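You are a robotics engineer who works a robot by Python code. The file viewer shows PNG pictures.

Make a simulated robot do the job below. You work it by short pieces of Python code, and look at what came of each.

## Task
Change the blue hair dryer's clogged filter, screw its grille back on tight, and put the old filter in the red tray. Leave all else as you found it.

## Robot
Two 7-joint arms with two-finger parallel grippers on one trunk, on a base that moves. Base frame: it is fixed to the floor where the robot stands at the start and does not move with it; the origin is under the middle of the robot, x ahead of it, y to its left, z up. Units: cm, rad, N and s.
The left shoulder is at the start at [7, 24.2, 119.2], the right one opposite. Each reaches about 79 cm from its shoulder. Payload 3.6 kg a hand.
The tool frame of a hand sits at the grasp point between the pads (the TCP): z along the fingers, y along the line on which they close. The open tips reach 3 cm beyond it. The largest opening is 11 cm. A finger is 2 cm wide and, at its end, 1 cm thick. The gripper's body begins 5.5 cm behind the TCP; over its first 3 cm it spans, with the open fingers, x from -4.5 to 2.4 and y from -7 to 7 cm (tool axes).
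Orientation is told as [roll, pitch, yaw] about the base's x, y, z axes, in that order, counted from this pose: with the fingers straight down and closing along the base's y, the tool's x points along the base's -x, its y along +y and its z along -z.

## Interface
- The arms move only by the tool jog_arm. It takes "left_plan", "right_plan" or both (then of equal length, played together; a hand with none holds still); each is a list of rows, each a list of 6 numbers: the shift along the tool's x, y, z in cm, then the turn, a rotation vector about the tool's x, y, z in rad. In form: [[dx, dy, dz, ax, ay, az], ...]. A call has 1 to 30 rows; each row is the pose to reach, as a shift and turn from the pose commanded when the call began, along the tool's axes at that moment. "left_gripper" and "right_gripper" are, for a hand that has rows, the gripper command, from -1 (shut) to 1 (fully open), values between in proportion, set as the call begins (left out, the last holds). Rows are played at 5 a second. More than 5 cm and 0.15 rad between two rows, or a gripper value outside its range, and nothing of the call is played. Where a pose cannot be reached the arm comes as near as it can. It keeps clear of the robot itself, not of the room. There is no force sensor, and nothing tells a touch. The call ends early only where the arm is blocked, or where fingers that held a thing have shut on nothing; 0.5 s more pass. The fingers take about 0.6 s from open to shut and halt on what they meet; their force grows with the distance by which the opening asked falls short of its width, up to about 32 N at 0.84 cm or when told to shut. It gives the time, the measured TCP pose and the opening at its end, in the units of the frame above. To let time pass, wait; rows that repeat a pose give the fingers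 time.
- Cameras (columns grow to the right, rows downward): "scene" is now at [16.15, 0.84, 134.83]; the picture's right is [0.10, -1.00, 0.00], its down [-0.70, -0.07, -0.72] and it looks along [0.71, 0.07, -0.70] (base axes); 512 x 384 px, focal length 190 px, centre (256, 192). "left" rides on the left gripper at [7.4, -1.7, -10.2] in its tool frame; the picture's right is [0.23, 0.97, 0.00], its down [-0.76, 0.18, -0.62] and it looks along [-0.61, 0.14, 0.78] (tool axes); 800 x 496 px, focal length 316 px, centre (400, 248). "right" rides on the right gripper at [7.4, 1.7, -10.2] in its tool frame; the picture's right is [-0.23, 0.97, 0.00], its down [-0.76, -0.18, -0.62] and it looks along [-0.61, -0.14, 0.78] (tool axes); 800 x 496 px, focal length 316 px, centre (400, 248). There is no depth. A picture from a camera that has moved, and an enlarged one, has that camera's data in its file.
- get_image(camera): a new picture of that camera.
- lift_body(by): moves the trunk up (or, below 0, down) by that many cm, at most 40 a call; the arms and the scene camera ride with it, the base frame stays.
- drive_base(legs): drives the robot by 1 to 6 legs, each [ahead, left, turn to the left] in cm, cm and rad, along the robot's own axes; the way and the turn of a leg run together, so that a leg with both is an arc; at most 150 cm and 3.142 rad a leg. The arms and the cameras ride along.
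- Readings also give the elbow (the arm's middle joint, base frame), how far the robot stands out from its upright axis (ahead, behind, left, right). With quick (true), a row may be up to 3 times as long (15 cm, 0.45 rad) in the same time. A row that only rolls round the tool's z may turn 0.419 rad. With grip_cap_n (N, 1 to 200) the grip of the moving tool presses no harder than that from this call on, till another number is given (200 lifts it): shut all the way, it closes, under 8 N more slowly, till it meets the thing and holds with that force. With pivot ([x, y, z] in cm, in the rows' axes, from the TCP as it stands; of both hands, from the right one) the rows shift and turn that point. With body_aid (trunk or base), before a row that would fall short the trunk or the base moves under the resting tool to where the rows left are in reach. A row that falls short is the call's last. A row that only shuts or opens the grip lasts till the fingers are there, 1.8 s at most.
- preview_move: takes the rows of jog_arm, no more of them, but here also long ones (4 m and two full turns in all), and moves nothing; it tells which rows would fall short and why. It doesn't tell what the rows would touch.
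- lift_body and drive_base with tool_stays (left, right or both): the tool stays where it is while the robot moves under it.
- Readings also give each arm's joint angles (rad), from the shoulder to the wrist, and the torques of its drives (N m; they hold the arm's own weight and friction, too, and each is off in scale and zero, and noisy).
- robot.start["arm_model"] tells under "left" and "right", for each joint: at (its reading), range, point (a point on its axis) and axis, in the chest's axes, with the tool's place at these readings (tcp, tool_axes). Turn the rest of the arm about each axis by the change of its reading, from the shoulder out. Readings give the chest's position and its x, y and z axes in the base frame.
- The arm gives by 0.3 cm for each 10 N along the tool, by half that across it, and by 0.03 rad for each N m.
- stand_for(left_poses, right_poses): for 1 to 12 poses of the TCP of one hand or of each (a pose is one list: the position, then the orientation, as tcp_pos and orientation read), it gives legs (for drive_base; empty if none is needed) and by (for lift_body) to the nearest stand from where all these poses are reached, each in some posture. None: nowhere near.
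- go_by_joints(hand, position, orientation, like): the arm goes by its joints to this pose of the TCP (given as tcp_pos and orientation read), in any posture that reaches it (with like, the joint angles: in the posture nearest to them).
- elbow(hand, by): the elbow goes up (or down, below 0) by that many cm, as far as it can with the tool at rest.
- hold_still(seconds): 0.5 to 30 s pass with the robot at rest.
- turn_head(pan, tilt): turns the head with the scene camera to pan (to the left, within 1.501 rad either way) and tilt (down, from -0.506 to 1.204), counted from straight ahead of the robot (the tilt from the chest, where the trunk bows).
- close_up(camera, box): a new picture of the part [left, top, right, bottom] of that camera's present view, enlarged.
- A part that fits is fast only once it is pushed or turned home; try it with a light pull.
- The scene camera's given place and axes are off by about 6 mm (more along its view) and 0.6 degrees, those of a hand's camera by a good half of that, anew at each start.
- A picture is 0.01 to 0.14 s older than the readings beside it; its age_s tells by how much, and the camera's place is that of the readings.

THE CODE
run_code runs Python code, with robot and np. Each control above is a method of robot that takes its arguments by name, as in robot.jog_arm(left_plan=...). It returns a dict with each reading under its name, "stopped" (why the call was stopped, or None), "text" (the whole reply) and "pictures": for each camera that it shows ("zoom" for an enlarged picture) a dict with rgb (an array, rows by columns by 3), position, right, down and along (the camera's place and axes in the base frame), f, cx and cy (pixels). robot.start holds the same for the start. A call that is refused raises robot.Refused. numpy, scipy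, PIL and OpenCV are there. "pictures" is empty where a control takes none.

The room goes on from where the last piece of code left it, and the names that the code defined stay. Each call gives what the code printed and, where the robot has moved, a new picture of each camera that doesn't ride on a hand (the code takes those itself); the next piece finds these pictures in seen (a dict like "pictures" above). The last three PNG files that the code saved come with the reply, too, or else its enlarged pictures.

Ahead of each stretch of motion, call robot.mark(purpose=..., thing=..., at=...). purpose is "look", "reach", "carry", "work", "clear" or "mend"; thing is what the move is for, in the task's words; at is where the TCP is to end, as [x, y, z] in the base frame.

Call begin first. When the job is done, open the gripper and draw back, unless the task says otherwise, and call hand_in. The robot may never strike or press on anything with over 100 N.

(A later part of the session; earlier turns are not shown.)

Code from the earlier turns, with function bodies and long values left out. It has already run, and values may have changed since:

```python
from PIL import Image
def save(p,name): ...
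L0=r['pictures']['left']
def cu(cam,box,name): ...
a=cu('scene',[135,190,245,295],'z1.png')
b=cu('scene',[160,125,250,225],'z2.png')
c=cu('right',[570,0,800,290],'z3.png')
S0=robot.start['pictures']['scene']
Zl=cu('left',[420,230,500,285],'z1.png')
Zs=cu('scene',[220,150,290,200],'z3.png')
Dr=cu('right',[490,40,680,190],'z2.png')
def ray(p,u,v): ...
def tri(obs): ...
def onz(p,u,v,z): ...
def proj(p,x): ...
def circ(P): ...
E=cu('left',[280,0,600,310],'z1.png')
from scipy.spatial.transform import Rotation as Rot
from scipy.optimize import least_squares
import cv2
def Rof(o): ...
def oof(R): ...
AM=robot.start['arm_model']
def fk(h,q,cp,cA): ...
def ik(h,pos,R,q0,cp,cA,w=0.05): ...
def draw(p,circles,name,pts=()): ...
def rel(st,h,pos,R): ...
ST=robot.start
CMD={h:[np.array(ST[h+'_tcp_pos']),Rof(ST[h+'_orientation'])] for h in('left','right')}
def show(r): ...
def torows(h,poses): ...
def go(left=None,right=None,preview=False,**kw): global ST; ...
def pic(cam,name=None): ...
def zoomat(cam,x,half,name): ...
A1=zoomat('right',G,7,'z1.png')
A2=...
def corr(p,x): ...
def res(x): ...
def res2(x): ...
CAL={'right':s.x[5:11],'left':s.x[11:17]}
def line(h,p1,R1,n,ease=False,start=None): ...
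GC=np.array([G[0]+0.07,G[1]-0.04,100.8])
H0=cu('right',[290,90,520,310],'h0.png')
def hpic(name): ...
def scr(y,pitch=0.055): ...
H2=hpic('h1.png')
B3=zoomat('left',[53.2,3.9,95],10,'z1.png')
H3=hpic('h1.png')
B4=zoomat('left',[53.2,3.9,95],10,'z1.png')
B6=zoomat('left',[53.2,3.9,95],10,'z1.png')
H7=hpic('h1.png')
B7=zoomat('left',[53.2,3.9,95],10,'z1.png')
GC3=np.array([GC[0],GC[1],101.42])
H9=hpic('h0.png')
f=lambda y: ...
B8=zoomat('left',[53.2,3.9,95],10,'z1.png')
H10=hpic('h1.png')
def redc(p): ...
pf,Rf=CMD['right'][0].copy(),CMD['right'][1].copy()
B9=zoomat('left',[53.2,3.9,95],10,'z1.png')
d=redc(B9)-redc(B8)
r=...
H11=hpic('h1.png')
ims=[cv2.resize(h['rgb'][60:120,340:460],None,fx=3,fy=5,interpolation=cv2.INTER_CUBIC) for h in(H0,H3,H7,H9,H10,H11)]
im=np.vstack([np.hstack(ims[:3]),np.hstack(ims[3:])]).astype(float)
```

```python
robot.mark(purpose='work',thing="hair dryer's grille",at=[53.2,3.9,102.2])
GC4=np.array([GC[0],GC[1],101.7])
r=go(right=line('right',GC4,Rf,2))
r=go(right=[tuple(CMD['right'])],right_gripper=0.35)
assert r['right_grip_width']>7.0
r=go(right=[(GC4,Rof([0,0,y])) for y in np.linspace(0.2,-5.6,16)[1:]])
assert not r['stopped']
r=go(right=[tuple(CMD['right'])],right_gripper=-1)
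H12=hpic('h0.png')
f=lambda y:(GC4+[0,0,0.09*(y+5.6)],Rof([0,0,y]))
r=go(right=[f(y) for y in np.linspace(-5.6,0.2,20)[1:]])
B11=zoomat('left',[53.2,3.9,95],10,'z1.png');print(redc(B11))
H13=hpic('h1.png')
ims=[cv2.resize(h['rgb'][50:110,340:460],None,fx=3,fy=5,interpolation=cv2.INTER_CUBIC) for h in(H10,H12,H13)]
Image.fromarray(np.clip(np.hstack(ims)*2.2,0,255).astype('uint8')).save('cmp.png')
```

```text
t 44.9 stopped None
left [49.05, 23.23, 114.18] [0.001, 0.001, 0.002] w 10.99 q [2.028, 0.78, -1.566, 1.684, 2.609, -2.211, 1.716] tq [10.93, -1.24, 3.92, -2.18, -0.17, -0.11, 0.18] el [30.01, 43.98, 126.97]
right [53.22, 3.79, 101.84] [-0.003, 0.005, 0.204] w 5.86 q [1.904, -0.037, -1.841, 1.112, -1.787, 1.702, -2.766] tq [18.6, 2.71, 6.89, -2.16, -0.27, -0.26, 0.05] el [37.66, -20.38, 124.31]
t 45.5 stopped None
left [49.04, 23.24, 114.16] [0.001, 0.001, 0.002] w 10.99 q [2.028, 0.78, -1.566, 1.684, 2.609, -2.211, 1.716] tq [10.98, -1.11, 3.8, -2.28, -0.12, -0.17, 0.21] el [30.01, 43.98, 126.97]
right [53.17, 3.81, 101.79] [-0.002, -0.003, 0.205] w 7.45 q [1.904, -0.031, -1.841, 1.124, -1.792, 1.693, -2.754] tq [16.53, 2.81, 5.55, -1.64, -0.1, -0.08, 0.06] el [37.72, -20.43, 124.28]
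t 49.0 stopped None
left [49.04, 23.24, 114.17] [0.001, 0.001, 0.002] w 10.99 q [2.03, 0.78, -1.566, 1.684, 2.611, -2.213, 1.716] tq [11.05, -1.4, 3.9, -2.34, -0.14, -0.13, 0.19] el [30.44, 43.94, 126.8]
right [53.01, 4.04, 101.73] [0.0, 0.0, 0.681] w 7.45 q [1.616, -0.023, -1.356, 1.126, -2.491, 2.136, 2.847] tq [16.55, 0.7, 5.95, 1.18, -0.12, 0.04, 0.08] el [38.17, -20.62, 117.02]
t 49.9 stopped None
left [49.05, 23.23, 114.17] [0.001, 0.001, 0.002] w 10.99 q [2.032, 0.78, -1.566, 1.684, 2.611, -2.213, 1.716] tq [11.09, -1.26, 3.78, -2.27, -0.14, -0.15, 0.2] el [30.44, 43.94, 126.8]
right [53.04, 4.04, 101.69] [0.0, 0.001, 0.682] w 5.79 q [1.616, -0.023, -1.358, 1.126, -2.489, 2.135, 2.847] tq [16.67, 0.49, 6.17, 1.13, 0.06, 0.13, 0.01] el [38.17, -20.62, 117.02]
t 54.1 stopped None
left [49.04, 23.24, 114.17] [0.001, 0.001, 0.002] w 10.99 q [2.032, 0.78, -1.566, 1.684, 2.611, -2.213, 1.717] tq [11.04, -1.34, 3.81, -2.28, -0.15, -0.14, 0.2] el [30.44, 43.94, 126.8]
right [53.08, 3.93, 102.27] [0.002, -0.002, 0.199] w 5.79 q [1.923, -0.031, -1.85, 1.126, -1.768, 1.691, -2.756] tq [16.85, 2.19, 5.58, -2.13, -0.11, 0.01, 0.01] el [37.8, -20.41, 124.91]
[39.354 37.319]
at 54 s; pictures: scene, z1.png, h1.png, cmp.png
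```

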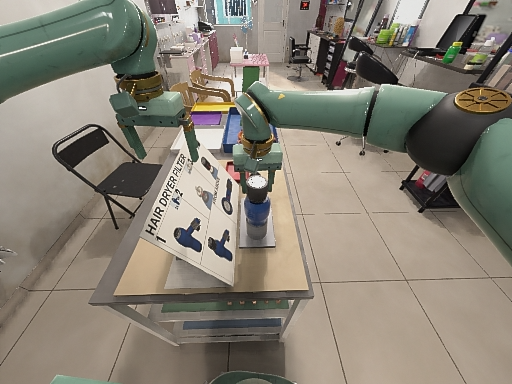

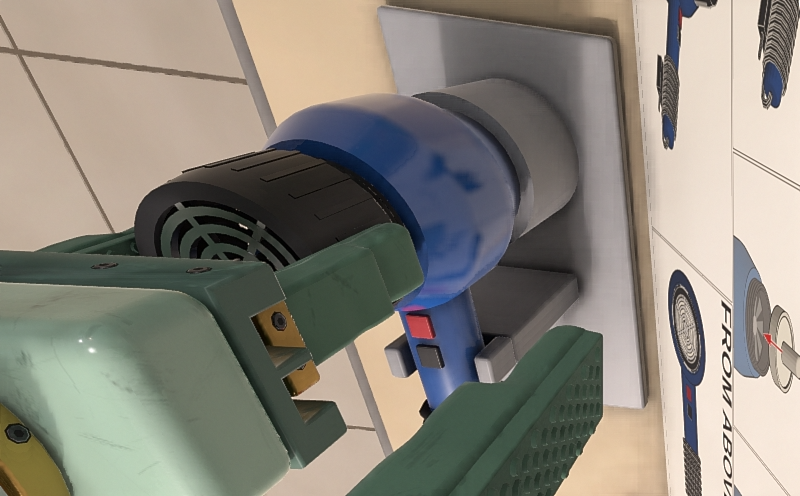

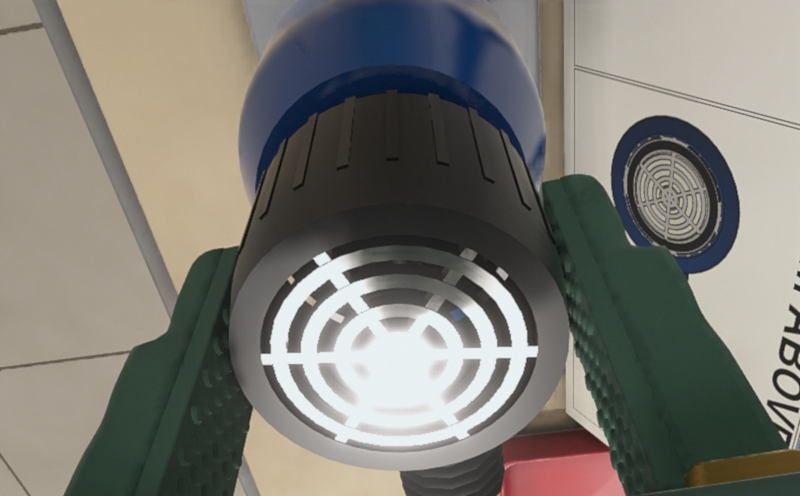

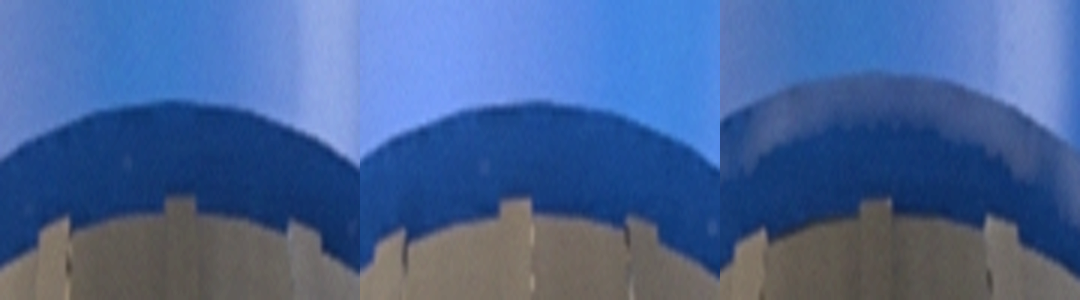

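```python
pf,Rf=CMD['right'][0].copy(),CMD['right'][1].copy()
FREE=np.array(ST['right_tcp_pos'])
robot.mark(purpose='carry',thing="hair dryer's grille",at=list(pf+[0,0,5]))
r=go(right=line('right',pf+[0,0,0.7],Rf,1))
B12=zoomat('left',[53.2,3.9,95],10,'z1.png')
d=redc(B12)-redc(B11);print(d)
if np.linalg.norm(d)<3:
    r=go(right=line('right',pf+[0,0,4.5],Rf,3))
    B10=zoomat('left',[53.2,3.9,97],6,'z1.png');B10['h']='left'
H14=hpic('h1.png')
S9=cu('scene',[235,175,280,215],'z3.png')
```

```text
t 54.8 stopped None
left [49.04, 23.24, 114.17] [0.001, 0.001, 0.002] w 10.99 q [2.032, 0.78, -1.566, 1.684, 2.611, -2.213, 1.717] tq [11.08, -1.19, 3.78, -2.19, -0.12, -0.14, 0.21] el [30.44, 43.94, 126.8]
right [53.15, 3.78, 102.92] [0.002, -0.002, 0.195] w 5.79 q [1.936, -0.03, -1.847, 1.124, -1.763, 1.705, -2.761] tq [16.9, 2.96, 6.09, -1.54, -0.01, 0.07, 0.01] el [37.56, -20.47, 125.45]
[-0.85  -0.587]
t 55.7 stopped None
left [49.02, 23.24, 114.18] [0.001, 0.001, 0.002] w 10.99 q [2.032, 0.78, -1.566, 1.684, 2.611, -2.213, 1.717] tq [10.77, -1.27, 3.81, -2.22, -0.13, -0.15, 0.2] el [30.44, 43.94, 126.8]
right [53.17, 3.77, 106.62] [0.002, -0.002, 0.195] w 5.79 q [2.005, -0.037, -1.834, 1.098, -1.733, 1.772, -2.813] tq [16.89, 2.41, 5.74, -2.54, -0.03, 0.02, 0.01] el [37.19, -20.44, 127.42]
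at 56 s; pictures: scene, z1.png, h1.png, z3.png
```

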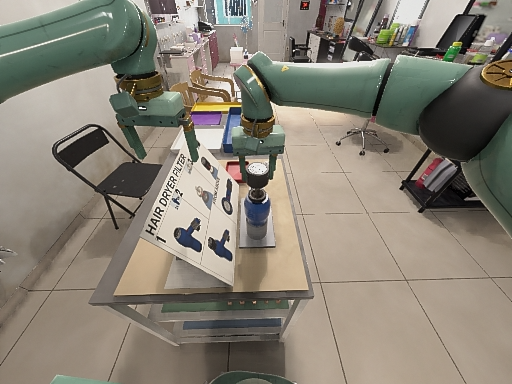

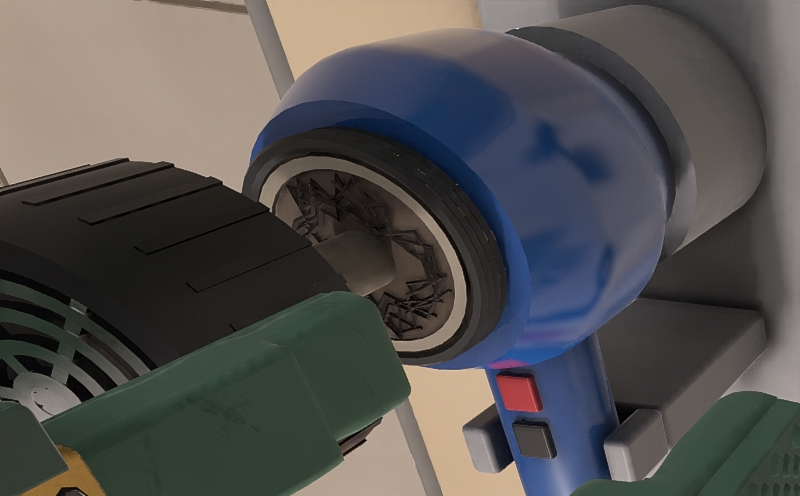

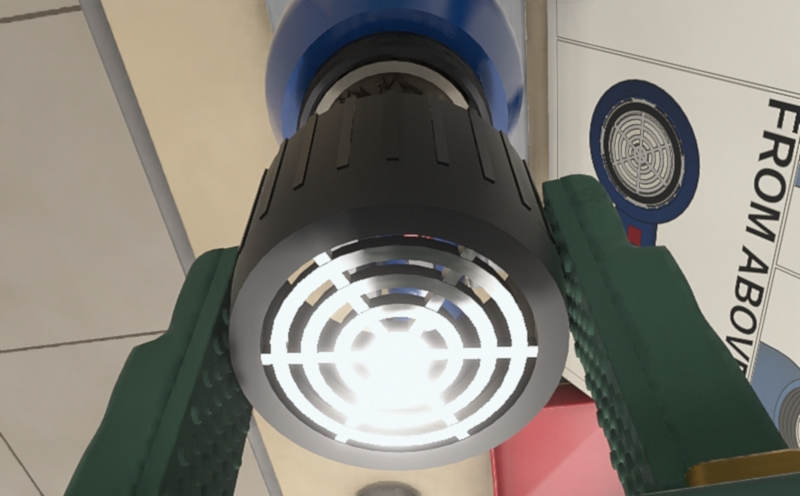

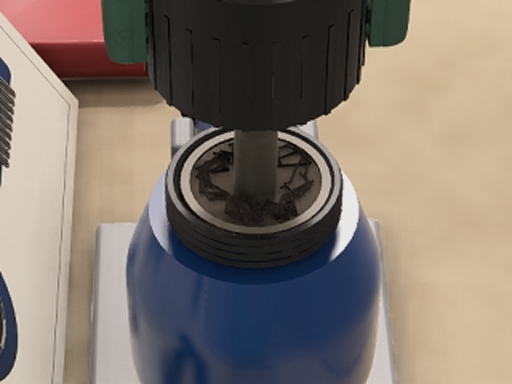

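```python
C=lambda p:corr(p,CAL[p['h']])
for z in(97.6,97.9,98.2):
    print(z,'old filter',circ([onz(C(B10),u,v,z) for u,v in [(260,200),(275,168),(315,156),(370,170),(430,216),(462,268),(465,310),(445,343),(410,352)]]),
      circ([onz(C(H14),u,v,z) for u,v in [(316,110),(335,82),(362,65),(392,60),(425,66),(450,84),(468,106)]]))
print('plate near right',tri([(C(Dr),88,78),(C(L0),176,3)]),'near left',tri([(C(c),423,47),(C(L0),282,16),(C(A2),592,14)]),'far right',tri([(C(c),306,329),(C(A2),155,232)]))
print('plate near right',tri([(C(Dr),88,78),(C(L0),176,3),(C(A1),655,168)]))
print('sign bottom near',tri([(C(A1),538,430),(a,414,353)]), 'far',tri([(C(Fright),247,371),(C(Fleft),166,317),(Zs,138,267)]))
Pn=np.array([tri([(C(E),262,248),(C(c),698,170),(C(A1),46,291),(C(A2),671,447)])[0],tri([(C(E),231,226),(C(c),606,174),(C(A1),130,215)])[0],tri([(C(A1),538,430),(a,414,353)])[0],tri([(C(Fright),247,371),(C(Fleft),166,317),(Zs,138,267)])[0]])
m=Pn.mean(0);n=np.linalg.svd(Pn-m)[2][2];print(Pn,n)
def onp(p,u,v):
    o,d=ray(p,u,v);return o+d*((m-o)@n)/(d@n)
print('top near',onp(a,72,172),'top far',onp(b,205,35),onp(C(E),356,470),onp(C(E),447,0))
print('table edge',onz(C(A1),540,440,79.5),onz(C(A1),800,340,79.5),onz(C(A1),540,455,79.3))
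Rn=pic('right','r.png');Rn['h']='right';Rn['st']=ST
print(ST['robot x, y, heading'],ST['chest position'],ST['chest axes'],ST['stands out'])
```

```text
97.6 old filter (array([53.54,  3.4 ]), np.float64(4.49), np.float64(0.014)) (array([53.06,  3.62]), np.float64(4.4), np.float64(0.014))
97.9 old filter (array([53.41,  3.6 ]), np.float64(4.44), np.float64(0.014)) (array([52.94,  3.62]), np.float64(4.33), np.float64(0.014))
98.2 old filter (array([53.28,  3.8 ]), np.float64(4.39), np.float64(0.014)) (array([52.82,  3.62]), np.float64(4.26), np.float64(0.014))
plate near right (array([47.8 , -2.57, 79.83]), [0.04, 0.04]) near left (array([46.2 ,  9.07, 80.09]), [0.03, 0.05, 0.05]) far right (array([69.15,  0.06, 79.92]), [0.13, 0.13])
plate near right (array([47.75, -2.68, 79.86]), [0.12, 0.12, 0.22])
sign bottom near (array([34.75,  8.84, 79.47]), [0.14, 0.14]) far (array([75.32, 13.6 , 79.92]), [0.42, 0.13, 0.41])
[[54.35 20.03 94.62]
 [55.13 17.65 90.62]
 [34.75  8.84 79.47]
 [75.32 13.6  79.92]] [-0.095  0.856 -0.508]
top near [ 32.999  23.705 104.866] top far [ 72.53   27.821 104.427] [ 60.991  27.333 105.758] [ 41.024  24.985 105.526]
table edge [34.006  8.839 79.5  ] [35.532 -8.597 79.5  ] [32.796  9.319 79.3  ]
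[-0.41, -0.03, -0.005] [5.16, 0.04, 119.38] [[0.99, 0.0, -0.1409], [0.0, 1.0, -0.0001], [0.1409, 0.0001, 0.99]] [58.7, 27.1, 50.6, 29.8]
at 56 s; pictures: r.png
```

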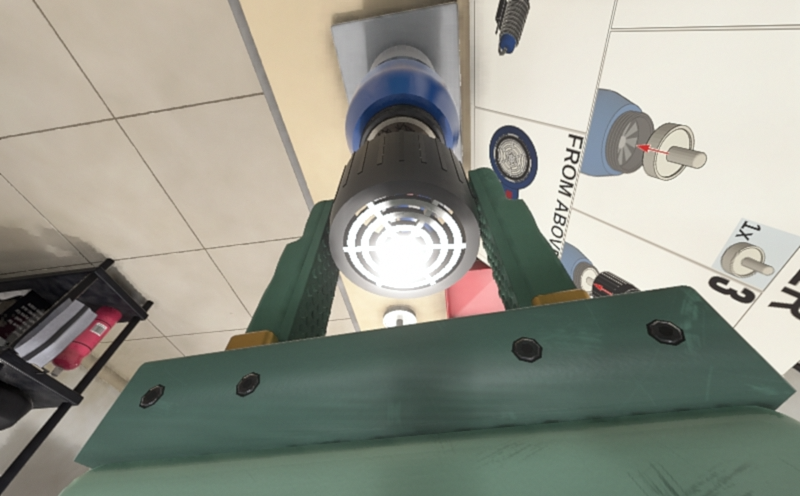

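```python
Sb=cu('scene',[130,280,350,384],'z1.png')
for z in(5,15,30):
    print(z,'A1',[onz(C(A1),u,v,z)[:2] for u,v in[(563,450),(580,470),(580,442),(585,495),(795,360)]],'H2',[onz(C(H2),u,v,z)[:2] for u,v in[(166,325),(150,340),(60,450),(20,490)]])
print('table bottom bar',[onz(S0,u,v,z) for z in(0,10) for u,v in[(180,346),(281,342)]])
def chest(b):
    x,y,th=b;Rz=Rot.from_euler('z',th).as_matrix()
    return Rz@np.array([5.6,0,119.4])+[x,y,0],(Rz@np.array(robot.start['chest axes']).T).T
def sim(h,q,poses,cpA,pr=1):
    q=np.array(q,float);rg=np.array(AM[h]['range']);out=[]
    for i,(pos,R) in enumerate(poses):
        for it in range(8):
            p,Rr,pts=fk(h,q,*cpA);e=np.r_[pos-p,30*Rot.from_matrix(R@Rr.T).as_rotvec()]
            J=np.zeros((6,7))
            for j in range(7):
                dq=np.zeros(7);dq[j]=1e-5;p2,R2,_=fk(h,q+dq,*cpA);J[:,j]=np.r_[p2-p,30*Rot.from_matrix(R2@Rr.T).as_rotvec()]/1e-5
            q=np.clip(q+np.linalg.pinv(J)@e*(0.4 if it<4 else 1),rg[:,0],rg[:,1])
        out.append((q.copy(),pts,np.linalg.norm(e)))
    return out
SA,SB=np.array([33,23.9,105.4]),np.array([73.4,28.6,105.4])
def signd(pts):
    S=SA+np.linspace(0,1,40)[:,None]*(SB-SA)
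    A=np.vstack([pts[i]+np.linspace(0,1,30)[:,None]*(pts[j]-pts[i]) for i,j in((1,3),(3,5))])
    return np.linalg.norm(A[:,None]-S[None],axis=2).min()
# check on the right arm's recorded way
p0=np.array(robot.start['right_tcp_pos']);p1=np.array([53,4.2,107.4]);N=36
P=[(p0+(p1-p0)*np.array([min(1,k/30),min(1,k/30),k/N]),Rof([0,0,-5.3*k/N])) for k in range(1,N+1)]
o=sim('right',robot.start['right_joint angles'],P,chest([-0.41,0,0]));print(o[21][0],o[21][1][3],o[-1][0],o[-1][1][3])
```

```text
5 A1 [array([-10.763,  25.776]), array([-15.907,  24.282]), array([-10.15 ,  22.266]), array([-21.633,  25.272]), array([ -6.564, -17.446])] H2 [array([-21.308, -27.067]), array([-26.282, -27.6  ]), array([-63.857, -35.616]), array([-81.478, -38.122])]
15 A1 [array([-4.918, 23.345]), array([-9.623, 21.978]), array([-4.357, 20.135]), array([-14.86 ,  22.884]), array([ -1.076, -16.191])] H2 [array([-13.859, -23.558]), array([-18.361, -24.04 ]), array([-52.369, -31.296]), array([-68.317, -33.564])]
30 A1 [array([ 3.851, 19.699]), array([-0.197, 18.523]), array([ 4.333, 16.938]), array([-4.701, 19.303]), array([  7.155, -14.309])] H2 [array([ -2.686, -18.295]), array([ -6.479, -18.701]), array([-35.137, -24.815]), array([-48.576, -26.726])]
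table bottom bar [array([27.742, 44.355,  0.   ]), array([ 34.933, -11.435,   0.   ]), array([26.882, 41.127, 10.   ]), array([ 33.54 , -10.525,  10.   ])]
[ 1.971  0.153 -1.535  1.307 -2.066  2.114  0.547] [ 37.306 -26.057 127.286] [ 1.735 -0.045 -1.341  1.083 -2.456  2.234  2.482] [ 38.12  -19.941 120.556]
at 56 s; pictures: z1.png
```

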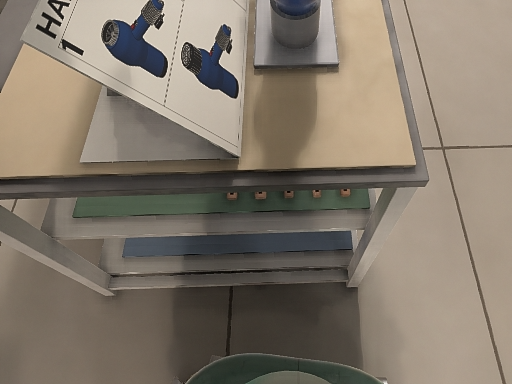

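```python
for z in(0,20,45): print(z,[onz(Sb,u,v,z)[:2].round(1) for u,v in[(178,381),(190,378),(212,357),(245,353),(320,360),(360,370),(386,378)]])
print('legs',[onz(Sb,u,v,0)[:2].round(1) for u,v in[(108,296),(355,288)]])
LP=[[53,4.2,102,0,0,0],[82,15.5,84,0,0,0],[76,41,84,0,0,0]]
print(robot.stand_for(left_poses=LP)['text'])
print(robot.stand_for(left_poses=LP[:2])['text'])
print('new filter',circ([onz(C(Zl),u,v,80.2) for u,v in [(303,275),(320,222),(370,190),(430,183),(490,203),(517,250),(500,300),(340,332),(385,345)]]))
print('tray corner near right',tri([(C(Fleft),104,348),(Zs,211,221)]))
print('tray',[onz(Zs,u,v,81.5) for u,v in [(48,93),(213,92),(213,222),(30,222)]])
def path(W,step=3.0):
    out=[]
    for (pa,ya),(pb,yb) in zip(W[:-1],W[1:]):
        pa=np.array(pa,float);pb=np.array(pb,float);n=int(max(np.ceil(np.linalg.norm(pb-pa)/step),np.ceil(abs(yb-ya)/.14),1))
        out+=[(pa+(pb-pa)*k/n,Rof([0,0,ya+(yb-ya)*k/n]),k==n) for k in range(1,n+1)]
    return out
for bs in([6.5,8,-0.9],[6.5,12,-0.8]):
    ca=chest(bs);q=ST['left_joint angles'];p,R,pts=fk('left',q,*ca);print(bs,p,pts[1])
    W=[(p,bs[2]),([53.2,3.8,108],-0.5),([53.2,3.8,102],-0.5),([53.2,3.8,107],-0.5),([80,14,100],0),([82,15.5,84],0),([80,14,100],0),([72,18,113],0),([70,41,113],0),([76.3,41,95],0),([76.3,41,84],0),([70,41,114],0),([55,8,114],-.5),([53.2,3.8,102],-.5)]
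    PP=path(W);o=sim('left',q,[x[:2] for x in PP],ca)
    for x,(qq,pts,e) in zip(PP,o):
        if x[2]:print(x[0],qq,pts[3].round(0),round(e,2),round(signd(pts),1))
```

```text
0 [array([15.1, 25.6]), array([15.8, 23.2]), array([19.5, 19.2]), array([20.9, 12.1]), array([21.4, -4.6]), array([ 20.6, -13.4]), array([ 19.9, -18.9])]
20 [array([15.3, 22. ]), array([15.9, 19.9]), array([19. , 16.5]), array([20.2, 10.4]), array([20.6, -3.8]), array([ 20. , -11.2]), array([ 19.4, -16. ])]
45 [array([15.5, 17.4]), array([15.9, 15.7]), array([18.4, 13.1]), array([19.3,  8.3]), array([19.6, -2.8]), array([19.1, -8.6]), array([ 18.7, -12.3])]
legs [array([27.5, 46.3]), array([ 34.7, -12.3])]
legs: [[7.5, -7.5, 0.0], [0.0, 0.0, -0.524]]
by: -20.0
legs: [[7.5, -7.5, 0.0], [0.0, 0.0, -0.524]]
by: -20.0
new filter (array([76.01, 41.4 ]), np.float64(4.4), np.float64(0.028))
tray corner near right (array([77.4 ,  9.87, 82.2 ]), [0.02, 0.02])
tray [array([90.061, 22.251, 81.5  ]), array([91.223, 11.469, 81.5  ]), array([78.16 ,  9.856, 81.5  ]), array([77.115, 20.606, 81.5  ])]
[6.5, 8, -0.9] [ 55.475 -16.391 114.263] [ 30.104  17.139 119.148]
[ 53.2   3.8 108. ] [ 2.099  1.47  -1.655  2.38   2.581 -2.177  2.093] [ 58.  32. 121.] 0.0 14.7
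[ 53.2   3.8 102. ] [ 1.951  1.5   -1.741  2.42   2.273 -1.958  1.959] [ 57.  32. 120.] 0.0 14.1
[ 53.2   3.8 107. ] [ 2.072  1.477 -1.665  2.39   2.529 -2.141  2.069] [ 58.  32. 121.] 0.0 14.6
[ 80.  14. 100.] [ 1.931  1.495 -1.816  1.381  2.192 -1.879  1.384] [ 58.  32. 120.] 0.0 14.0
[82.  15.5 84. ] [ 1.557  1.324 -1.98   1.088  2.163 -1.249  0.954] [ 59.  28. 116.] 0.0 7.6
[ 80.  14. 100.] [ 1.936  1.495 -1.821  1.381  2.192 -1.879  1.383] [ 58.  32. 120.] 0.0 14.0
[ 72.  18. 113.] [ 2.07   1.679 -1.472  1.709  2.782 -2.741  2.12 ] [ 54.  37. 119.] 0.0 13.8
[ 70.  41. 113.] [ 1.833  2.075 -1.177  1.482  2.758 -2.862  1.568] [ 45.  45. 119.] 0.33 13.6
[76.3 41.  95. ] [ 2.967  2.169 -1.959  1.239  1.786 -2.663  1.025] [ 49.  37. 104.] 1.68 6.3
[76.3 41.  84. ] [ 2.967  2.256 -2.137  1.082  1.43  -2.089  0.612] [ 48.  36. 102.] 0.3 5.0
[ 70.  41. 114.] [ 1.735  2.08  -1.117  1.466  2.732 -2.787  1.495] [ 44.  45. 120.] 0.0 14.0
[ 55.   8. 114.] [ 1.28   1.545 -0.562  2.295  2.862 -2.664  2.352] [ 56.  34. 120.] 7.89 14.3
[ 53.2   3.8 102. ] [ 0.991  1.47  -0.744  2.419  2.32  -2.09   2.035] [ 58.  32. 117.] 0.0 12.6
[6.5, 12, -0.8] [ 57.666  -7.38  114.263] [ 29.073  23.449 119.148]
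[ 53.2   3.8 108. ] [ 2.016  1.153 -1.635  2.215  2.488 -2.051  2.059] [ 59.  32. 124.] 0.0 14.2
[ 53.2   3.8 102. ] [ 1.844  1.171 -1.654  2.251  2.25  -1.908  1.992] [ 59.  32. 121.] 0.0 14.0
[ 53.2   3.8 107. ] [ 1.986  1.158 -1.636  2.224  2.449 -2.028  2.048] [ 59.  32. 123.] 0.0 14.1
[ 80.  14. 100.] [ 1.755  1.223 -1.638  1.269  2.194 -1.882  1.447] [ 59.  34. 120.] 0.0 13.8
[82.  15.5 84. ] [ 1.399  1.079 -1.663  0.962  2.062 -1.402  1.071] [ 59.  30. 114.] 0.0 5.4
[ 80.  14. 100.] [ 1.755  1.223 -1.638  1.269  2.194 -1.882  1.447] [ 59.  34. 120.] 0.0 13.8
[ 72.  18. 113.] [ 2.124  1.424 -1.627  1.644  2.626 -2.476  2.   ] [ 56.  40. 122.] 0.0 14.1
[ 70.  41. 113.] [ 1.912  1.89  -1.27   1.583  2.811 -2.862  1.772] [ 46.  50. 119.] 0.47 14.0
[76.3 41.  95. ] [ 2.791  1.968 -2.307  1.342  1.941 -2.217  1.065] [ 48.  46. 109.] 0.0 12.4
[76.3 41.  84. ] [ 2.967  2.1   -2.566  1.195  1.641 -1.903  0.809] [ 47.  44. 105.] 0.4 10.9
[ 70.  41. 114.] [ 1.815  1.885 -1.178  1.568  2.834 -2.862  1.767] [ 46.  50. 120.] 0.22 14.1
[ 55.   8. 114.] [ 1.834  1.241 -1.203  2.171  2.862 -2.525  2.302] [ 58.  34. 122.] 1.29 14.1
[ 53.2   3.8 102. ] [ 1.398  1.139 -1.142  2.251  2.336 -2.2    2.159] [ 59.  32. 116.] 0.0 10.9
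at 56 s; pictures: scene
```

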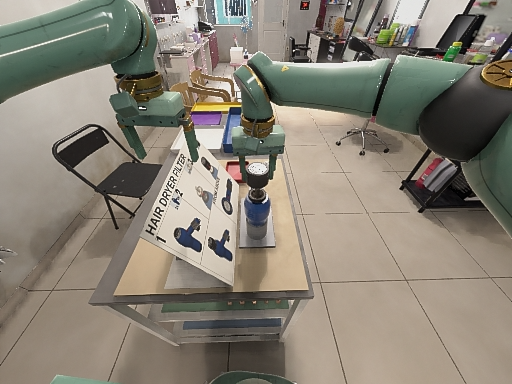

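```python
robot.mark(purpose='look',thing="room between base and table",at=list(ST['left_tcp_pos']))
r=robot.turn_head(pan=0.45,tilt=1.05);ST=r
Sh=pic('scene');Image.fromarray(Sh['rgb']).resize((1024,768),Image.LANCZOS).save('s.png');print({k:v for k,v in Sh.items() if k!='rgb'})
```

```text
{'position': array([ 13.86,   3.03, 132.64]), 'right': array([ 0.434, -0.901, -0.   ]), 'down': array([-0.781, -0.377, -0.497]), 'along': array([ 0.448,  0.216, -0.868]), 'f': 190.0, 'cx': 256.0, 'cy': 192.0, 'age_s': 0.117}
at 57 s; pictures: scene, s.png
```

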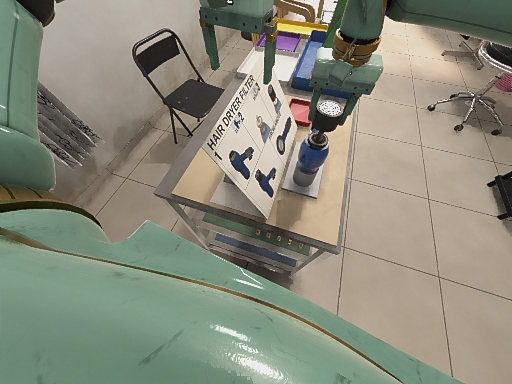

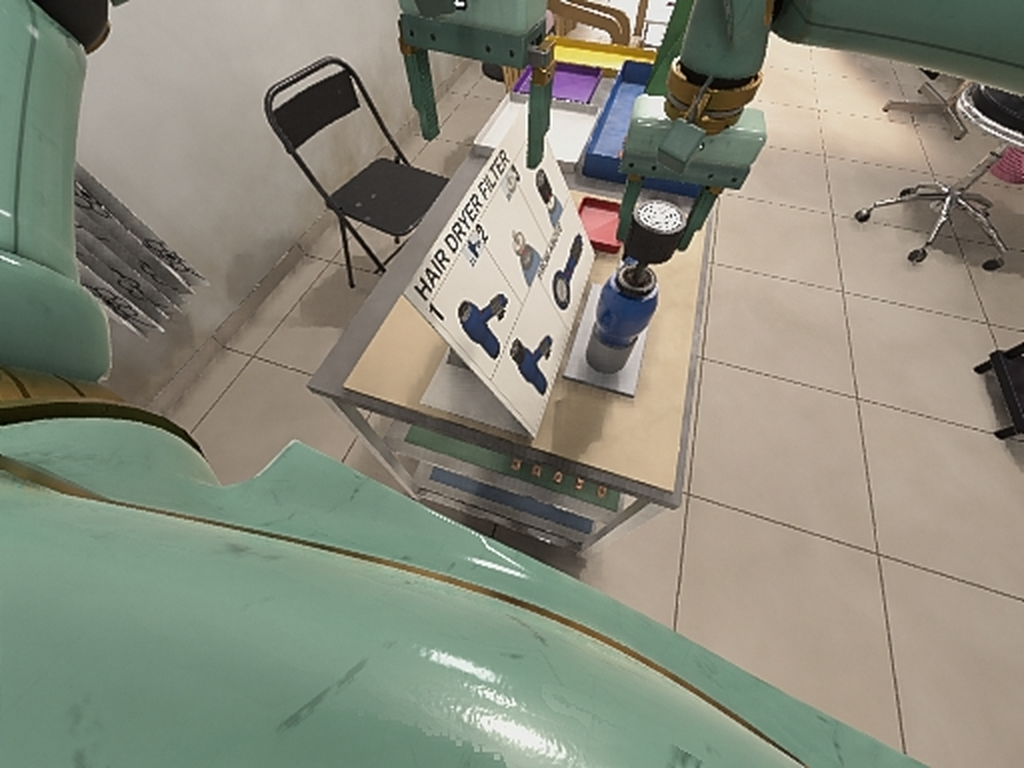

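```python
def RT(tilt,yaw): return Rof([0,-tilt,yaw])
print(RT(.3,0)[:,2])
def box(x,y,z,n=6): return np.array(np.meshgrid(np.linspace(*x,n),np.linspace(*y,n),np.linspace(*z,n))).reshape(3,-1).T
HP=np.vstack([box((-1,1),(-3.5,3.5),(-5.5,3)),box((-4.5,2.4),(-7,7),(-8.5,-5.5),8),box((-4.5,3.5),(-7.5,7.5),(-13,-8.5),8),box((-4.5,4.5),(-4.5,4.5),(-23,-13)),box((4,10.5),(-4.5,1),(-14,-8))])
B0_,B1_=np.array([34.75,8.84,79.4]),np.array([75.3,13.6,79.4])
SG=np.array([(B0_+(B1_-B0_)*s_)*(1-t)+(SA+(SB-SA)*s_)*t for s_ in np.linspace(0,1,50) for t in np.linspace(0,1,35)])
from scipy.spatial import cKDTree
TS=cKDTree(SG)
print('handle end',tri([(C(A2),197,440),(Zs,260,168)]))
HD=np.array([[53.2,3.9,92.8]])+np.linspace(0,16.5,30)[:,None]*np.array([.993,.118,0]);TH=cKDTree(HD)
def clr(p,R):
    X=p+HP@R.T;return round(TS.query(X)[0].min(),1),round(TH.query(X)[0].min()-2.3,1)
def tcp(g,R): return np.array(g,float)-2.0*R[:,2]
for tilt in(.25,.33,.4):
    print(tilt,[(y,clr(tcp([83,15,82.2],RT(tilt,y)),RT(tilt,y))) for y in(-.4,-.2,0,.2)])
def path2(W,step=3.0):
    out=[]
    for (pa,Ra),(pb,Rb) in zip(W[:-1],W[1:]):
        rv=Rot.from_matrix(Ra.T@Rb).as_rotvec();n=int(max(np.ceil(np.linalg.norm(pb-pa)/step),np.ceil(np.linalg.norm(rv)/.14),1))
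        out+=[(pa+(pb-pa)*k/n,Ra@Rot.from_rotvec(rv*k/n).as_matrix(),k==n) for k in range(1,n+1)]
    return out
def swivel(h,q,ca,dz):
    q=np.array(q,float);p,R,pts=fk(h,q,*ca);z=pts[3][2]+dz
    def f(x):
        p2,R2,pt=fk(h,x,*ca);return np.r_[p2-p,30*Rot.from_matrix(R2@R.T).as_rotvec(),0.2*(pt[3][2]-z),.01*(x-q)]
    return least_squares(f,q).x
W_=lambda g,t,y:(tcp(g,RT(t,y)),RT(t,y))
for bs,dz in(([3.3,3,-0.75],0),([3.3,3,-0.75],10)):
    ca=chest(bs);q=ST['left_joint angles'];p,R,pts=fk('left',q,*ca);print(bs,p,pts[1])
    W=[(p,R),(np.array([57,4,114.2]),RT(0,-.42))]
    q=sim('left',q,[x[:2] for x in path2(W)],ca)[-1][0];print(q,fk('left',q,*ca)[2][3]);q=swivel('left',q,ca,dz);print(q)
    W=[W[1],W_([53.2,3.8,99.5],.3,-.3),W_([53.2,3.8,104],.3,-.3),W_([81,12,100],.3,-.1),W_([83,15,82.2],.3,-.1),W_([81,12,100],.3,-.1),W_([75,18,111],.3,0),W_([74,41,111],.3,0.2),W_([76,41.4,95],.25,0.2),W_([76,41.4,82],.25,0.2),W_([72,41,112],.25,0.2),W_([55,8,112],.25,-.3),W_([53.2,3.8,99.5],.25,-.3)]
    PP=path2(W);o=sim('left',q,[x[:2] for x in PP],ca)
    for x,(qq,pts,e) in zip(PP,o):
        if x[2]:print(x[0].round(1),qq.round(2),pts[3].round(0),round(e,2),round(signd(pts),1),clr(*x[:2]))
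```

```text
[ 0.296  0.    -0.955]
handle end (array([68.25,  5.99, 93.51]), [0.1, 0.1])
0.25 [(-0.4, (np.float64(0.3), np.float64(4.3))), (-0.2, (np.float64(0.5), np.float64(4.1))), (0, (np.float64(1.9), np.float64(2.4))), (0.2, (np.float64(1.0), np.float64(0.0)))]
0.33 [(-0.4, (np.float64(0.1), np.float64(4.0))), (-0.2, (np.float64(0.3), np.float64(3.3))), (0, (np.float64(0.8), np.float64(2.4))), (0.2, (np.float64(0.3), np.float64(-0.5)))]
0.4 [(-0.4, (np.float64(0.2), np.float64(3.9))), (-0.2, (np.float64(0.3), np.float64(2.7))), (0, (np.float64(0.3), np.float64(2.4))), (0.2, (np.float64(0.3), np.float64(-0.6)))]
[3.3, 3, -0.75] [ 55.37  -13.798 114.263] [ 25.273  15.563 119.148]
[ 2.229  1.328 -1.677  2.034  2.761 -2.379  1.968] [ 52.113  31.001 123.985]
[ 2.229  1.328 -1.677  2.034  2.761 -2.379  1.968]
[ 52.6   4.  101.4] [ 1.92  1.49 -1.77  2.51  1.88 -1.86  2.07] [ 50.  34. 120.] 0.08 14.0 (np.float64(12.4), np.float64(3.2))
[ 52.6   4.  105.9] [ 2.04  1.47 -1.69  2.5   2.12 -2.01  2.12] [ 50.  34. 121.] 0.0 14.4 (np.float64(14.7), np.float64(7.7))
[ 80.4  12.1 101.9] [ 1.88  1.36 -1.76  1.4   1.89 -1.59  1.19] [ 52.  31. 120.] 0.0 14.4 (np.float64(9.2), np.float64(10.0))
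[82.4 15.1 84.1] [ 1.49  1.22 -1.87  1.1   1.81 -0.96  0.86] [ 54.  28. 115.] 0.0 6.6 (np.float64(1.1), np.float64(3.7))
[ 80.4  12.1 101.9] [ 1.89  1.36 -1.76  1.4   1.89 -1.59  1.19] [ 52.  31. 120.] 0.0 14.4 (np.float64(9.2), np.float64(10.0))
[ 74.4  18.  112.9] [ 2.14  1.55 -1.62  1.64  2.13 -2.16  1.54] [ 49.  36. 120.] 0.0 14.3 (np.float64(8.4), np.float64(17.3))
[ 73.4  40.9 112.9] [ 2.25  1.83 -1.48  1.35  2.02 -2.34  1.19] [ 43.  41. 117.] 0.0 12.9 (np.float64(9.9), np.float64(33.8))
[75.5 41.3 96.9] [ 2.31  1.89 -2.01  1.25  1.78 -1.68  0.85] [ 42.  42. 114.] 0.0 11.9 (np.float64(4.4), np.float64(27.1))
[75.5 41.3 83.9] [ 2.45  1.83 -2.57  1.07  1.79 -1.12  0.64] [ 44.  40. 113.] 3.23 11.3 (np.float64(7.1), np.float64(24.6))
[ 71.5  40.9 113.9] [ 2.09  1.85 -1.34  1.38  2.16 -2.44  1.29] [ 42.  42. 118.] 0.0 13.3 (np.float64(10.4), np.float64(34.1))
[ 54.5   8.1 113.9] [ 1.84  1.54 -1.16  2.35  2.62 -2.39  2.15] [ 49.  36. 121.] 0.0 14.4 (np.float64(15.5), np.float64(15.7))
[ 52.7   3.9 101.4] [ 1.56  1.48 -1.39  2.48  1.96 -1.91  2.06] [ 50.  34. 119.] 0.0 13.6 (np.float64(12.7), np.float64(3.3))
[3.3, 3, -0.75] [ 55.37  -13.798 114.263] [ 25.273  15.563 119.148]
[ 2.229  1.328 -1.677  2.034  2.761 -2.379  1.968] [ 52.113  31.001 123.985]
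[ 3.087  1.081 -2.756  2.034  2.636 -1.806  1.482]
[ 52.6   4.  101.4] [ 2.68  1.43 -2.57  2.51  1.84 -1.72  2.04] [ 50.  34. 123.] 0.22 15.1 (np.float64(12.4), np.float64(3.2))
[ 52.6   4.  105.9] [ 2.81  1.42 -2.51  2.5   2.06 -1.84  2.05] [ 50.  34. 124.] 0.0 15.4 (np.float64(14.7), np.float64(7.7))
[ 80.4  12.1 101.9] [ 2.46  1.26 -2.53  1.4   2.   -1.35  1.11] [ 52.  30. 125.] 0.0 15.9 (np.float64(9.2), np.float64(10.0))
[82.4 15.1 84.1] [ 1.84  1.13 -2.48  1.1   2.05 -0.76  0.77] [ 55.  25. 119.] 0.0 8.9 (np.float64(1.1), np.float64(3.7))
[ 80.4  12.1 101.9] [ 2.46  1.26 -2.54  1.4   2.   -1.35  1.11] [ 52.  30. 125.] 0.0 16.0 (np.float64(9.2), np.float64(10.0))
[ 74.4  18.  112.9] [ 2.96  1.54 -2.47  1.64  2.13 -2.12  1.52] [ 49.  36. 121.] 0.0 14.5 (np.float64(8.4), np.float64(17.3))
[ 73.4  40.9 112.9] [ 2.97  1.86 -1.92  1.35  2.04 -2.72  1.38] [ 45.  39. 113.] 0.19 11.0 (np.float64(9.9), np.float64(33.8))
[75.5 41.3 96.9] [ 2.97  2.05 -2.18  1.25  1.56 -2.07  0.89] [ 43.  38. 107.] 0.07 8.0 (np.float64(4.4), np.float64(27.1))
[75.5 41.3 83.9] [ 2.97  2.13 -2.46  1.07  1.37 -1.58  0.64] [ 42.  37. 104.] 0.69 6.4 (np.float64(7.1), np.float64(24.6))
[ 71.5  40.9 113.9] [ 2.49  1.84 -1.58  1.38  2.2  -2.68  1.43] [ 44.  41. 115.] 0.0 12.3 (np.float64(10.4), np.float64(34.1))
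[ 54.5   8.1 113.9] [ 2.16  1.55 -1.48  2.35  2.61 -2.38  2.14] [ 49.  36. 121.] 0.0 14.4 (np.float64(15.5), np.float64(15.7))
[ 52.7   3.9 101.4] [ 1.87  1.48 -1.71  2.48  1.95 -1.87  2.05] [ 50.  34. 120.] 0.0 14.0 (np.float64(12.7), np.float64(3.3))
at 57 s; pictures: none, as the robot has not moved
```

```python
def runW(q,ca,W,pr=True):
    p,R,_=fk('left',q,*ca);PP=path2([(p,R)]+W);o=sim('left',q,[x[:2] for x in PP],ca);ms=mc=mh=99
    for x,(qq,pts,e) in zip(PP,o):
        cc=clr(*x[:2]);ms=min(ms,signd(pts));mc=min(mc,cc[0]);mh=min(mh,cc[1])
        if x[2]:
            if pr:print(' ',x[0].round(1),qq.round(2),pts[3].round(0),'err',round(e,2),'arm',round(ms,1),'hand',mc,mh)
            ms=mc=mh=99
    return o[-1][0]
def stays(q,b0,b1):
    p,R,_=fk('left',q,*chest(b0))
    for t in np.linspace(0,1,12)[1:]: q=sim('left',q,[(p,R)],chest(np.array(b0)*(1-t)+np.array(b1)*t))[-1][0]
    return q
bA,bB=[3.4,1.5,-0.42],[4.0,0,-1.05]
q=runW(ST['left_joint angles'],chest(bA),[W_([53.2,3.8,105],.16,-.2),W_([53.2,3.8,99.5],.16,-.2),W_([53.2,3.8,103],.16,-.2),W_([66,8,103],.16,-.1)])
q=stays(q,bA,bB);print(q)
qB=runW(q,chest(bB),[W_([80,13,101],.16,-.05),W_([83,15,82.2],.16,-.05),W_([82,14,98],.16,-.05),W_([78,11,110],.22,-.1)])
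for bC in([2.5,10,-0.75],[2.2,13,-0.7],[1.8,17,-0.62]):
    p,R,pts=fk('left',qB,*chest(bC));print(bC,p,oof(R),pts[1])
    q=runW(qB,chest(bC),[W_([75,42,95],.25,0.2),W_([76,41.4,82],.25,0.2),W_([72,41,110],.25,0.2),W_([56,10,110],.25,-.3),W_([53.2,3.8,99.5],.25,-.4),W_([52,4,110],.25,-.4)])
```

```text
[ 52.9   3.9 107. ] [ 1.92  0.93 -1.59  2.12  2.24 -1.96  2.05] [ 48.  33. 123.] err 0.0 arm 15.6 hand 15.4 8.8
  [ 52.9   3.9 101.5] [ 1.77  0.94 -1.6   2.14  2.05 -1.87  2.03] [ 49.  33. 120.] err 0.0 arm 14.4 hand 12.6 3.3
  [ 52.9   3.9 105. ] [ 1.86  0.93 -1.59  2.13  2.17 -1.93  2.04] [ 49.  33. 122.] err 0.0 arm 14.8 hand 13.5 5.1
  [ 65.7   8.  105. ] [ 1.79  0.94 -1.53  1.68  2.11 -1.93  1.68] [ 49.  33. 121.] err 0.0 arm 14.6 hand 12.1 6.8
[ 1.854  2.119 -1.485  2.123  2.197 -2.09   1.646]
  [ 79.7  13.  103. ] [ 2.    1.9  -1.65  1.46  2.02 -1.98  1.19] [ 52.  27. 117.] err 0.0 arm 11.4 hand 9.1 6.0
  [82.7 15.  84.2] [ 2.09  1.72 -2.48  1.09  2.01 -1.09  0.68] [ 55.  22. 116.] err 0.0 arm 9.3 hand 2.6 2.7
  [ 81.7  14.  100. ] [ 2.05  1.87 -1.78  1.34  1.96 -1.84  1.05] [ 52.  26. 116.] err 0.0 arm 9.4 hand 3.8 2.9
  [ 77.6  11.  112. ] [ 1.97  1.87 -1.36  1.57  2.22 -2.34  1.44] [ 52.  26. 118.] err 0.0 arm 11.1 hand 9.1 10.8
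[2.5, 10, -0.75] [ 69.516  42.29  111.952] [-0.   -0.22  0.2 ] [ 24.473  22.563 119.148]
  [74.5 41.9 96.9] [ 2.05  1.83 -1.91  1.43  1.82 -1.59  1.05] [ 42.  48. 116.] err 0.0 arm 14.6 hand 5.1 27.6
  [75.5 41.3 83.9] [ 1.94  1.62 -2.4   1.22  1.87 -0.93  0.84] [ 46.  45. 117.] err 0.0 arm 12.1 hand 4.9 24.6
  [ 71.5  40.9 111.9] [ 2.03  1.82 -1.42  1.54  2.15 -2.29  1.42] [ 42.  48. 118.] err 0.0 arm 12.0 hand 4.4 24.8
  [ 55.5  10.1 111.9] [ 1.93  1.39 -1.38  2.26  2.43 -2.25  2.12] [ 51.  39. 121.] err 0.0 arm 14.7 hand 3.4 13.9
  [ 52.7   4.  101.4] [ 1.64  1.23 -1.46  2.33  1.96 -1.93  2.07] [ 54.  34. 119.] err 0.0 arm 13.5 hand 12.6 3.3
  [ 51.5   4.2 111.9] [ 1.97  1.18 -1.43  2.29  2.42 -2.2   2.22] [ 54.  33. 123.] err 0.0 arm 14.0 hand 13.9 5.9
[2.2, 13, -0.7] [ 67.519  48.6   111.952] [-0.   -0.22  0.25] [ 23.518  26.646 119.148]
  [74.5 41.9 96.9] [ 1.96  1.7  -1.9   1.46  1.84 -1.53  1.14] [ 43.  51. 118.] err 0.0 arm 16.1 hand 5.1 27.6
  [75.5 41.3 83.9] [ 1.72  1.49 -2.19  1.25  1.84 -0.93  0.96] [ 47.  47. 118.] err 0.0 arm 12.1 hand 4.9 24.6
  [ 71.5  40.9 111.9] [ 2.08  1.7  -1.52  1.56  2.15 -2.26  1.51] [ 43.  51. 119.] err 0.0 arm 12.0 hand 4.4 24.8
  [ 55.5  10.1 111.9] [ 2.03  1.21 -1.53  2.17  2.35 -2.15  2.09] [ 52.  40. 124.] err 0.0 arm 16.0 hand 3.4 13.9
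  [ 52.7   4.  101.4] [ 1.74  1.04 -1.57  2.2   1.94 -1.88  2.07] [ 54.  34. 120.] err 0.0 arm 14.3 hand 12.6 3.3
  [ 51.5   4.2 111.9] [ 2.03  1.   -1.55  2.17  2.34 -2.09  2.16] [ 53.  34. 125.] err 0.0 arm 15.1 hand 13.9 5.9
[1.8, 17, -0.62] [ 64.065  57.706 111.952] [-0.   -0.22  0.33] [ 21.959  32.306 119.148]
  [74.5 41.9 96.9] [ 1.84  1.48 -1.83  1.45  1.85 -1.5   1.26] [ 44.  54. 119.] err 0.0 arm 16.1 hand 5.1 27.6
  [75.5 41.3 83.9] [ 1.56  1.31 -1.97  1.23  1.78 -1.01  1.11] [ 48.  50. 116.] err 0.0 arm 12.1 hand 4.9 24.6
  [ 71.5  40.9 111.9] [ 2.11  1.5  -1.64  1.55  2.15 -2.16  1.58] [ 44.  55. 121.] err 0.0 arm 12.0 hand 4.4 24.8
  [ 55.5  10.1 111.9] [ 2.08  0.94 -1.65  2.    2.27 -2.    2.02] [ 51.  40. 126.] err 0.0 arm 18.9 hand 3.4 13.9
  [ 52.7   4.  101.4] [ 1.81  0.78 -1.67  2.    1.93 -1.79  2.01] [ 53.  34. 121.] err 0.0 arm 15.4 hand 12.6 3.3
  [ 51.5   4.2 111.9] [ 2.07  0.75 -1.64  1.97  2.27 -1.95  2.06] [ 52.  34. 128.] err 0.0 arm 17.3 hand 13.9 5.9
at 57 s; pictures: none, as the robot has not moved
```

```python
def drive(b,**kw):
    global ST
    x,y,th=ST['robot x, y, heading'];d=b[2]-th
    v=Rot.from_euler('z',-th-d/2).as_matrix()[:2,:2]@(np.array(b[:2])-[x,y])/np.sinc(d/2/np.pi)
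    r=robot.drive_base(legs=[[round(float(v[0]),2),round(float(v[1]),2),round(float(d),3)]],**kw);ST=r
    for h in('left','right'):CMD[h]=[np.array(r[h+'_tcp_pos']),Rof(r[h+'_orientation'])]
    show(r);print(r['robot x, y, heading'],r['chest position'],r['stands out'])
    if r['stopped']:print(r['text'])
    return r
def zl(x,half,name,h='left'):
    z=zoomat(h,x,half,name);z['h']=h;return z
robot.mark(purpose='reach',thing="clogged filter",at=[52.9,3.9,101.5])
r=drive(bA)
K1=zl([53.2,3.8,98.5],5,'z1.png')
K1s=zoomat('scene',[53.2,3.8,98],5,'z2.png')
pic('left','l.png');
```

```text
t 58.8 stopped None
left [58.15, 2.42, 114.25] [-0.001, 0.001, -0.421] w 10.99 q [2.032, 0.78, -1.567, 1.684, 2.611, -2.213, 1.717] tq [10.76, -1.01, 4.01, -1.94, -0.19, -0.03, 0.18] el [49.12, 29.23, 126.87]
right [53.79, -16.78, 106.72] [-0.001, 0.001, -0.227] w 5.79 q [2.004, -0.037, -1.834, 1.098, -1.733, 1.77, -2.813] tq [16.93, 2.73, 5.51, -2.97, -0.1, 0.05, -0.03] el [29.68, -31.95, 127.39]
[4.09, 1.57, -0.428] [8.54, -0.46, 119.4] [58.7, 30.7, 50.7, 29.8]
at 59 s; pictures: scene, z1.png, z2.png, l.png
```

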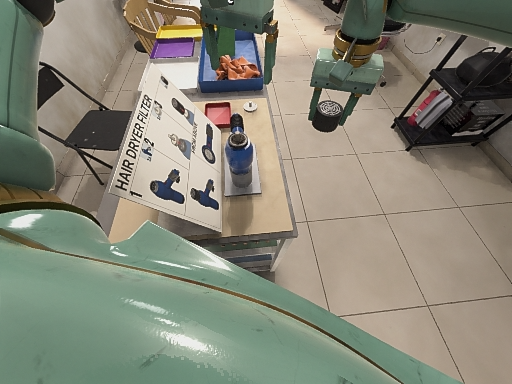

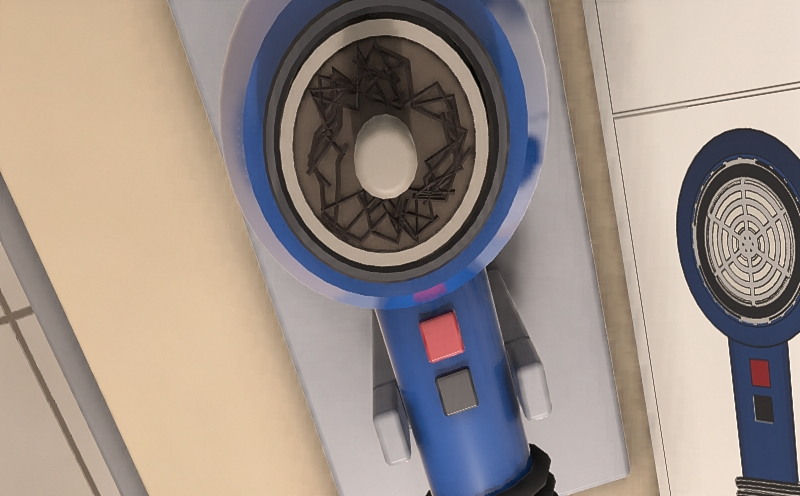

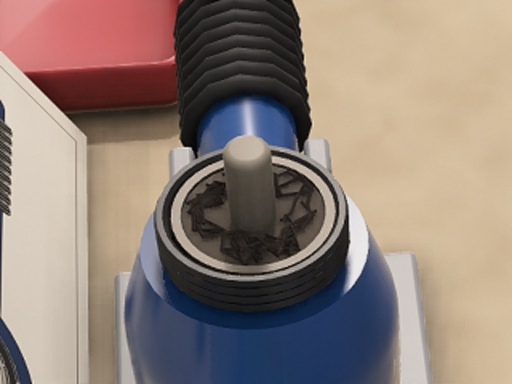

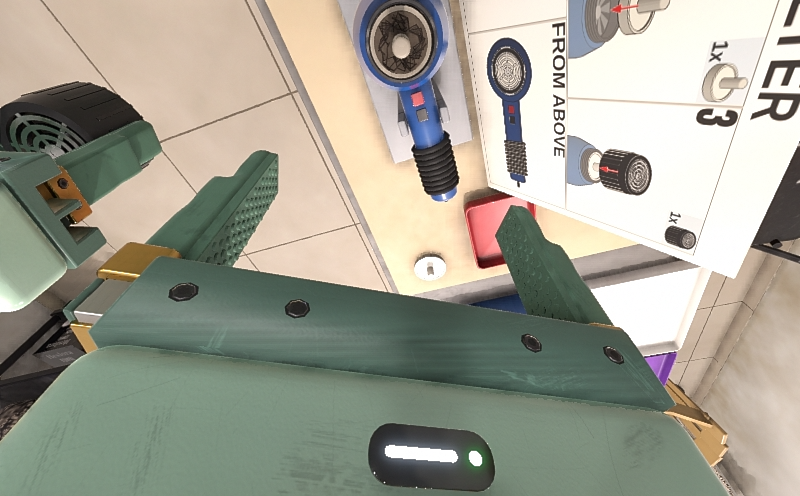

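```python
def circ3(views,z0=98):
    def f(x):
        return np.concatenate([[np.linalg.norm(onz(p,u,v,x[2])[:2]-x[:2])-x[3] for u,v in uv] for p,uv in views])
    m=np.mean([onz(views[0][0],u,v,z0) for u,v in views[0][1]],axis=0)
    s=least_squares(f,np.r_[m,2.2]);return s.x,np.abs(s.fun).max()
ringK=[(280,145),(292,82),(330,35),(385,19),(440,38),(478,90),(488,145),(470,210),(425,254),(375,267),(320,245),(290,200)]
neckK=[(273,148),(286,78),(380,8),(497,140),(378,274),(311,248),(455,243)]
print(circ3([(C(K1),ringK),(C(B10),[(260,200),(275,168),(315,156),(370,170),(430,216),(462,268),(465,310),(445,343),(410,352)])]))
print('ring',circ([onz(C(K1),u,v,97.9) for u,v in ringK]),'neck inner',circ([onz(C(K1),u,v,97.9) for u,v in neckK]))
print('stem top',onz(C(K1),386,160,100.5),np.linalg.norm(onz(C(K1),354,160,100.3)-onz(C(K1),417,160,100.3)))
cs=circ([onz(K1s,u,v,97.9) for u,v in[(171,215),(253,274),(337,213),(200,170),(303,168),(195,256),(314,254)]]);print(cs)
for z in(97.9,100,100.3,100.6):print(z,proj(K1s,[*cs[0],z]))
KT=zl([82,14,82],12,'z1.png')
cu('scene',[180,220,310,310],'z2.png');
```

```text
(array([53.386,  3.676, 97.991,  2.203]), np.float64(0.0532933874328223))
ring (array([53.41,  3.68]), np.float64(4.41), np.float64(0.022)) neck inner (array([53.42,  3.7 ]), np.float64(4.73), np.float64(0.032))
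stem top [ 53.334   3.742 100.5  ] 1.2171025721581734
(array([52.76,  3.97]), np.float64(4.27), np.float64(0.043))
97.9 [253.868 213.151]
100 [247.117 151.4  ]
100.3 [246.109 142.175]
100.6 [245.089 132.844]
at 59 s; pictures: z1.png, z2.png
```

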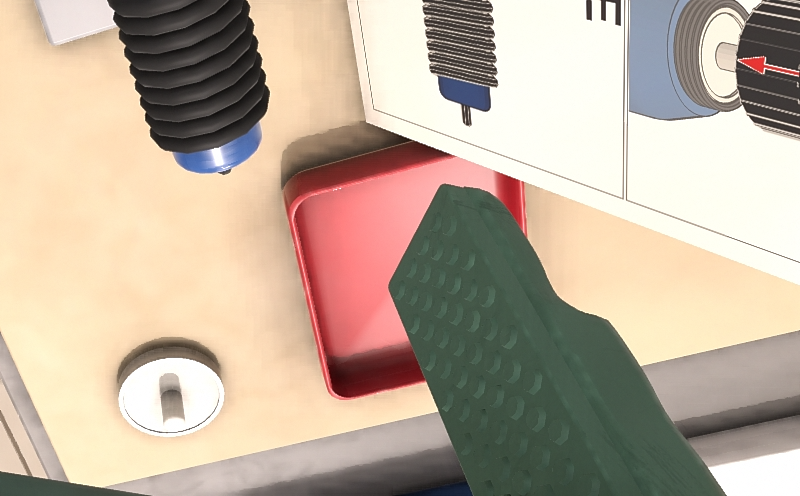

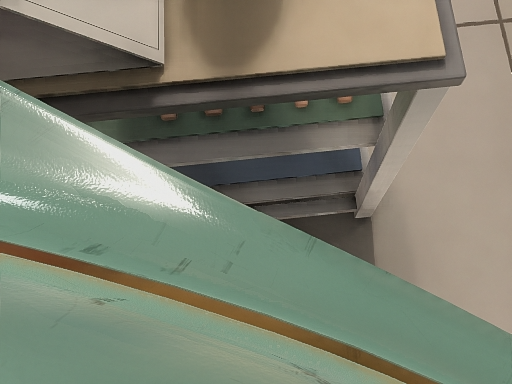

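```python
print('tray',[onz(C(KT),u,v,82.1) for u,v in[(284,203),(331,400),(420,382),(440,158)]],'big filter',circ([onz(C(KT),u,v,80.2) for u,v in[(119,395),(172,358),(224,395),(172,436)]]))
print('sign far edge',onp(C(KT),365,122),onp(C(KT),800,288))
gO=np.array([53.38,3.70,99.45]);RO=RT(.16,-.2)
robot.mark(purpose='reach',thing="clogged filter",at=list(tcp(gO,RO)))
r=go(left=line('left',tcp(gO+[0,0,3],RO),RO,6,True),left_gripper=-0.4)
K2=zl([53.4,3.7,99],4.5,'z1.png')
K2s=zoomat('scene',[53.2,3.8,100],6,'z2.png')
```

```text
tray [array([78.553,  9.014, 82.1  ]), array([91.606, 10.637, 82.1  ]), array([91.24 , 15.384, 82.1  ]), array([77.549, 16.184, 82.1  ])] big filter (array([91.48,  2.05]), np.float64(5.95), np.float64(0.004))
sign far edge [76.559 13.421 79.401] [75.589 23.668 96.855]
t 60.3 stopped None
left [53.02, 3.96, 104.34] [0.003, -0.159, -0.206] w 3.28 q [1.859, 0.932, -1.606, 2.135, 2.15, -1.916, 2.035] tq [9.25, 0.02, 3.81, -1.63, -0.21, -0.19, 0.17] el [48.72, 33.42, 122.01]
right [53.79, -16.8, 106.73] [0.001, -0.001, -0.225] w 5.79 q [2.004, -0.037, -1.834, 1.098, -1.733, 1.77, -2.813] tq [16.35, 2.6, 6.08, -2.17, 0.01, 0.0, 0.03] el [29.2, -32.08, 127.73]
at 60 s; pictures: scene, z1.png, z2.png
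```

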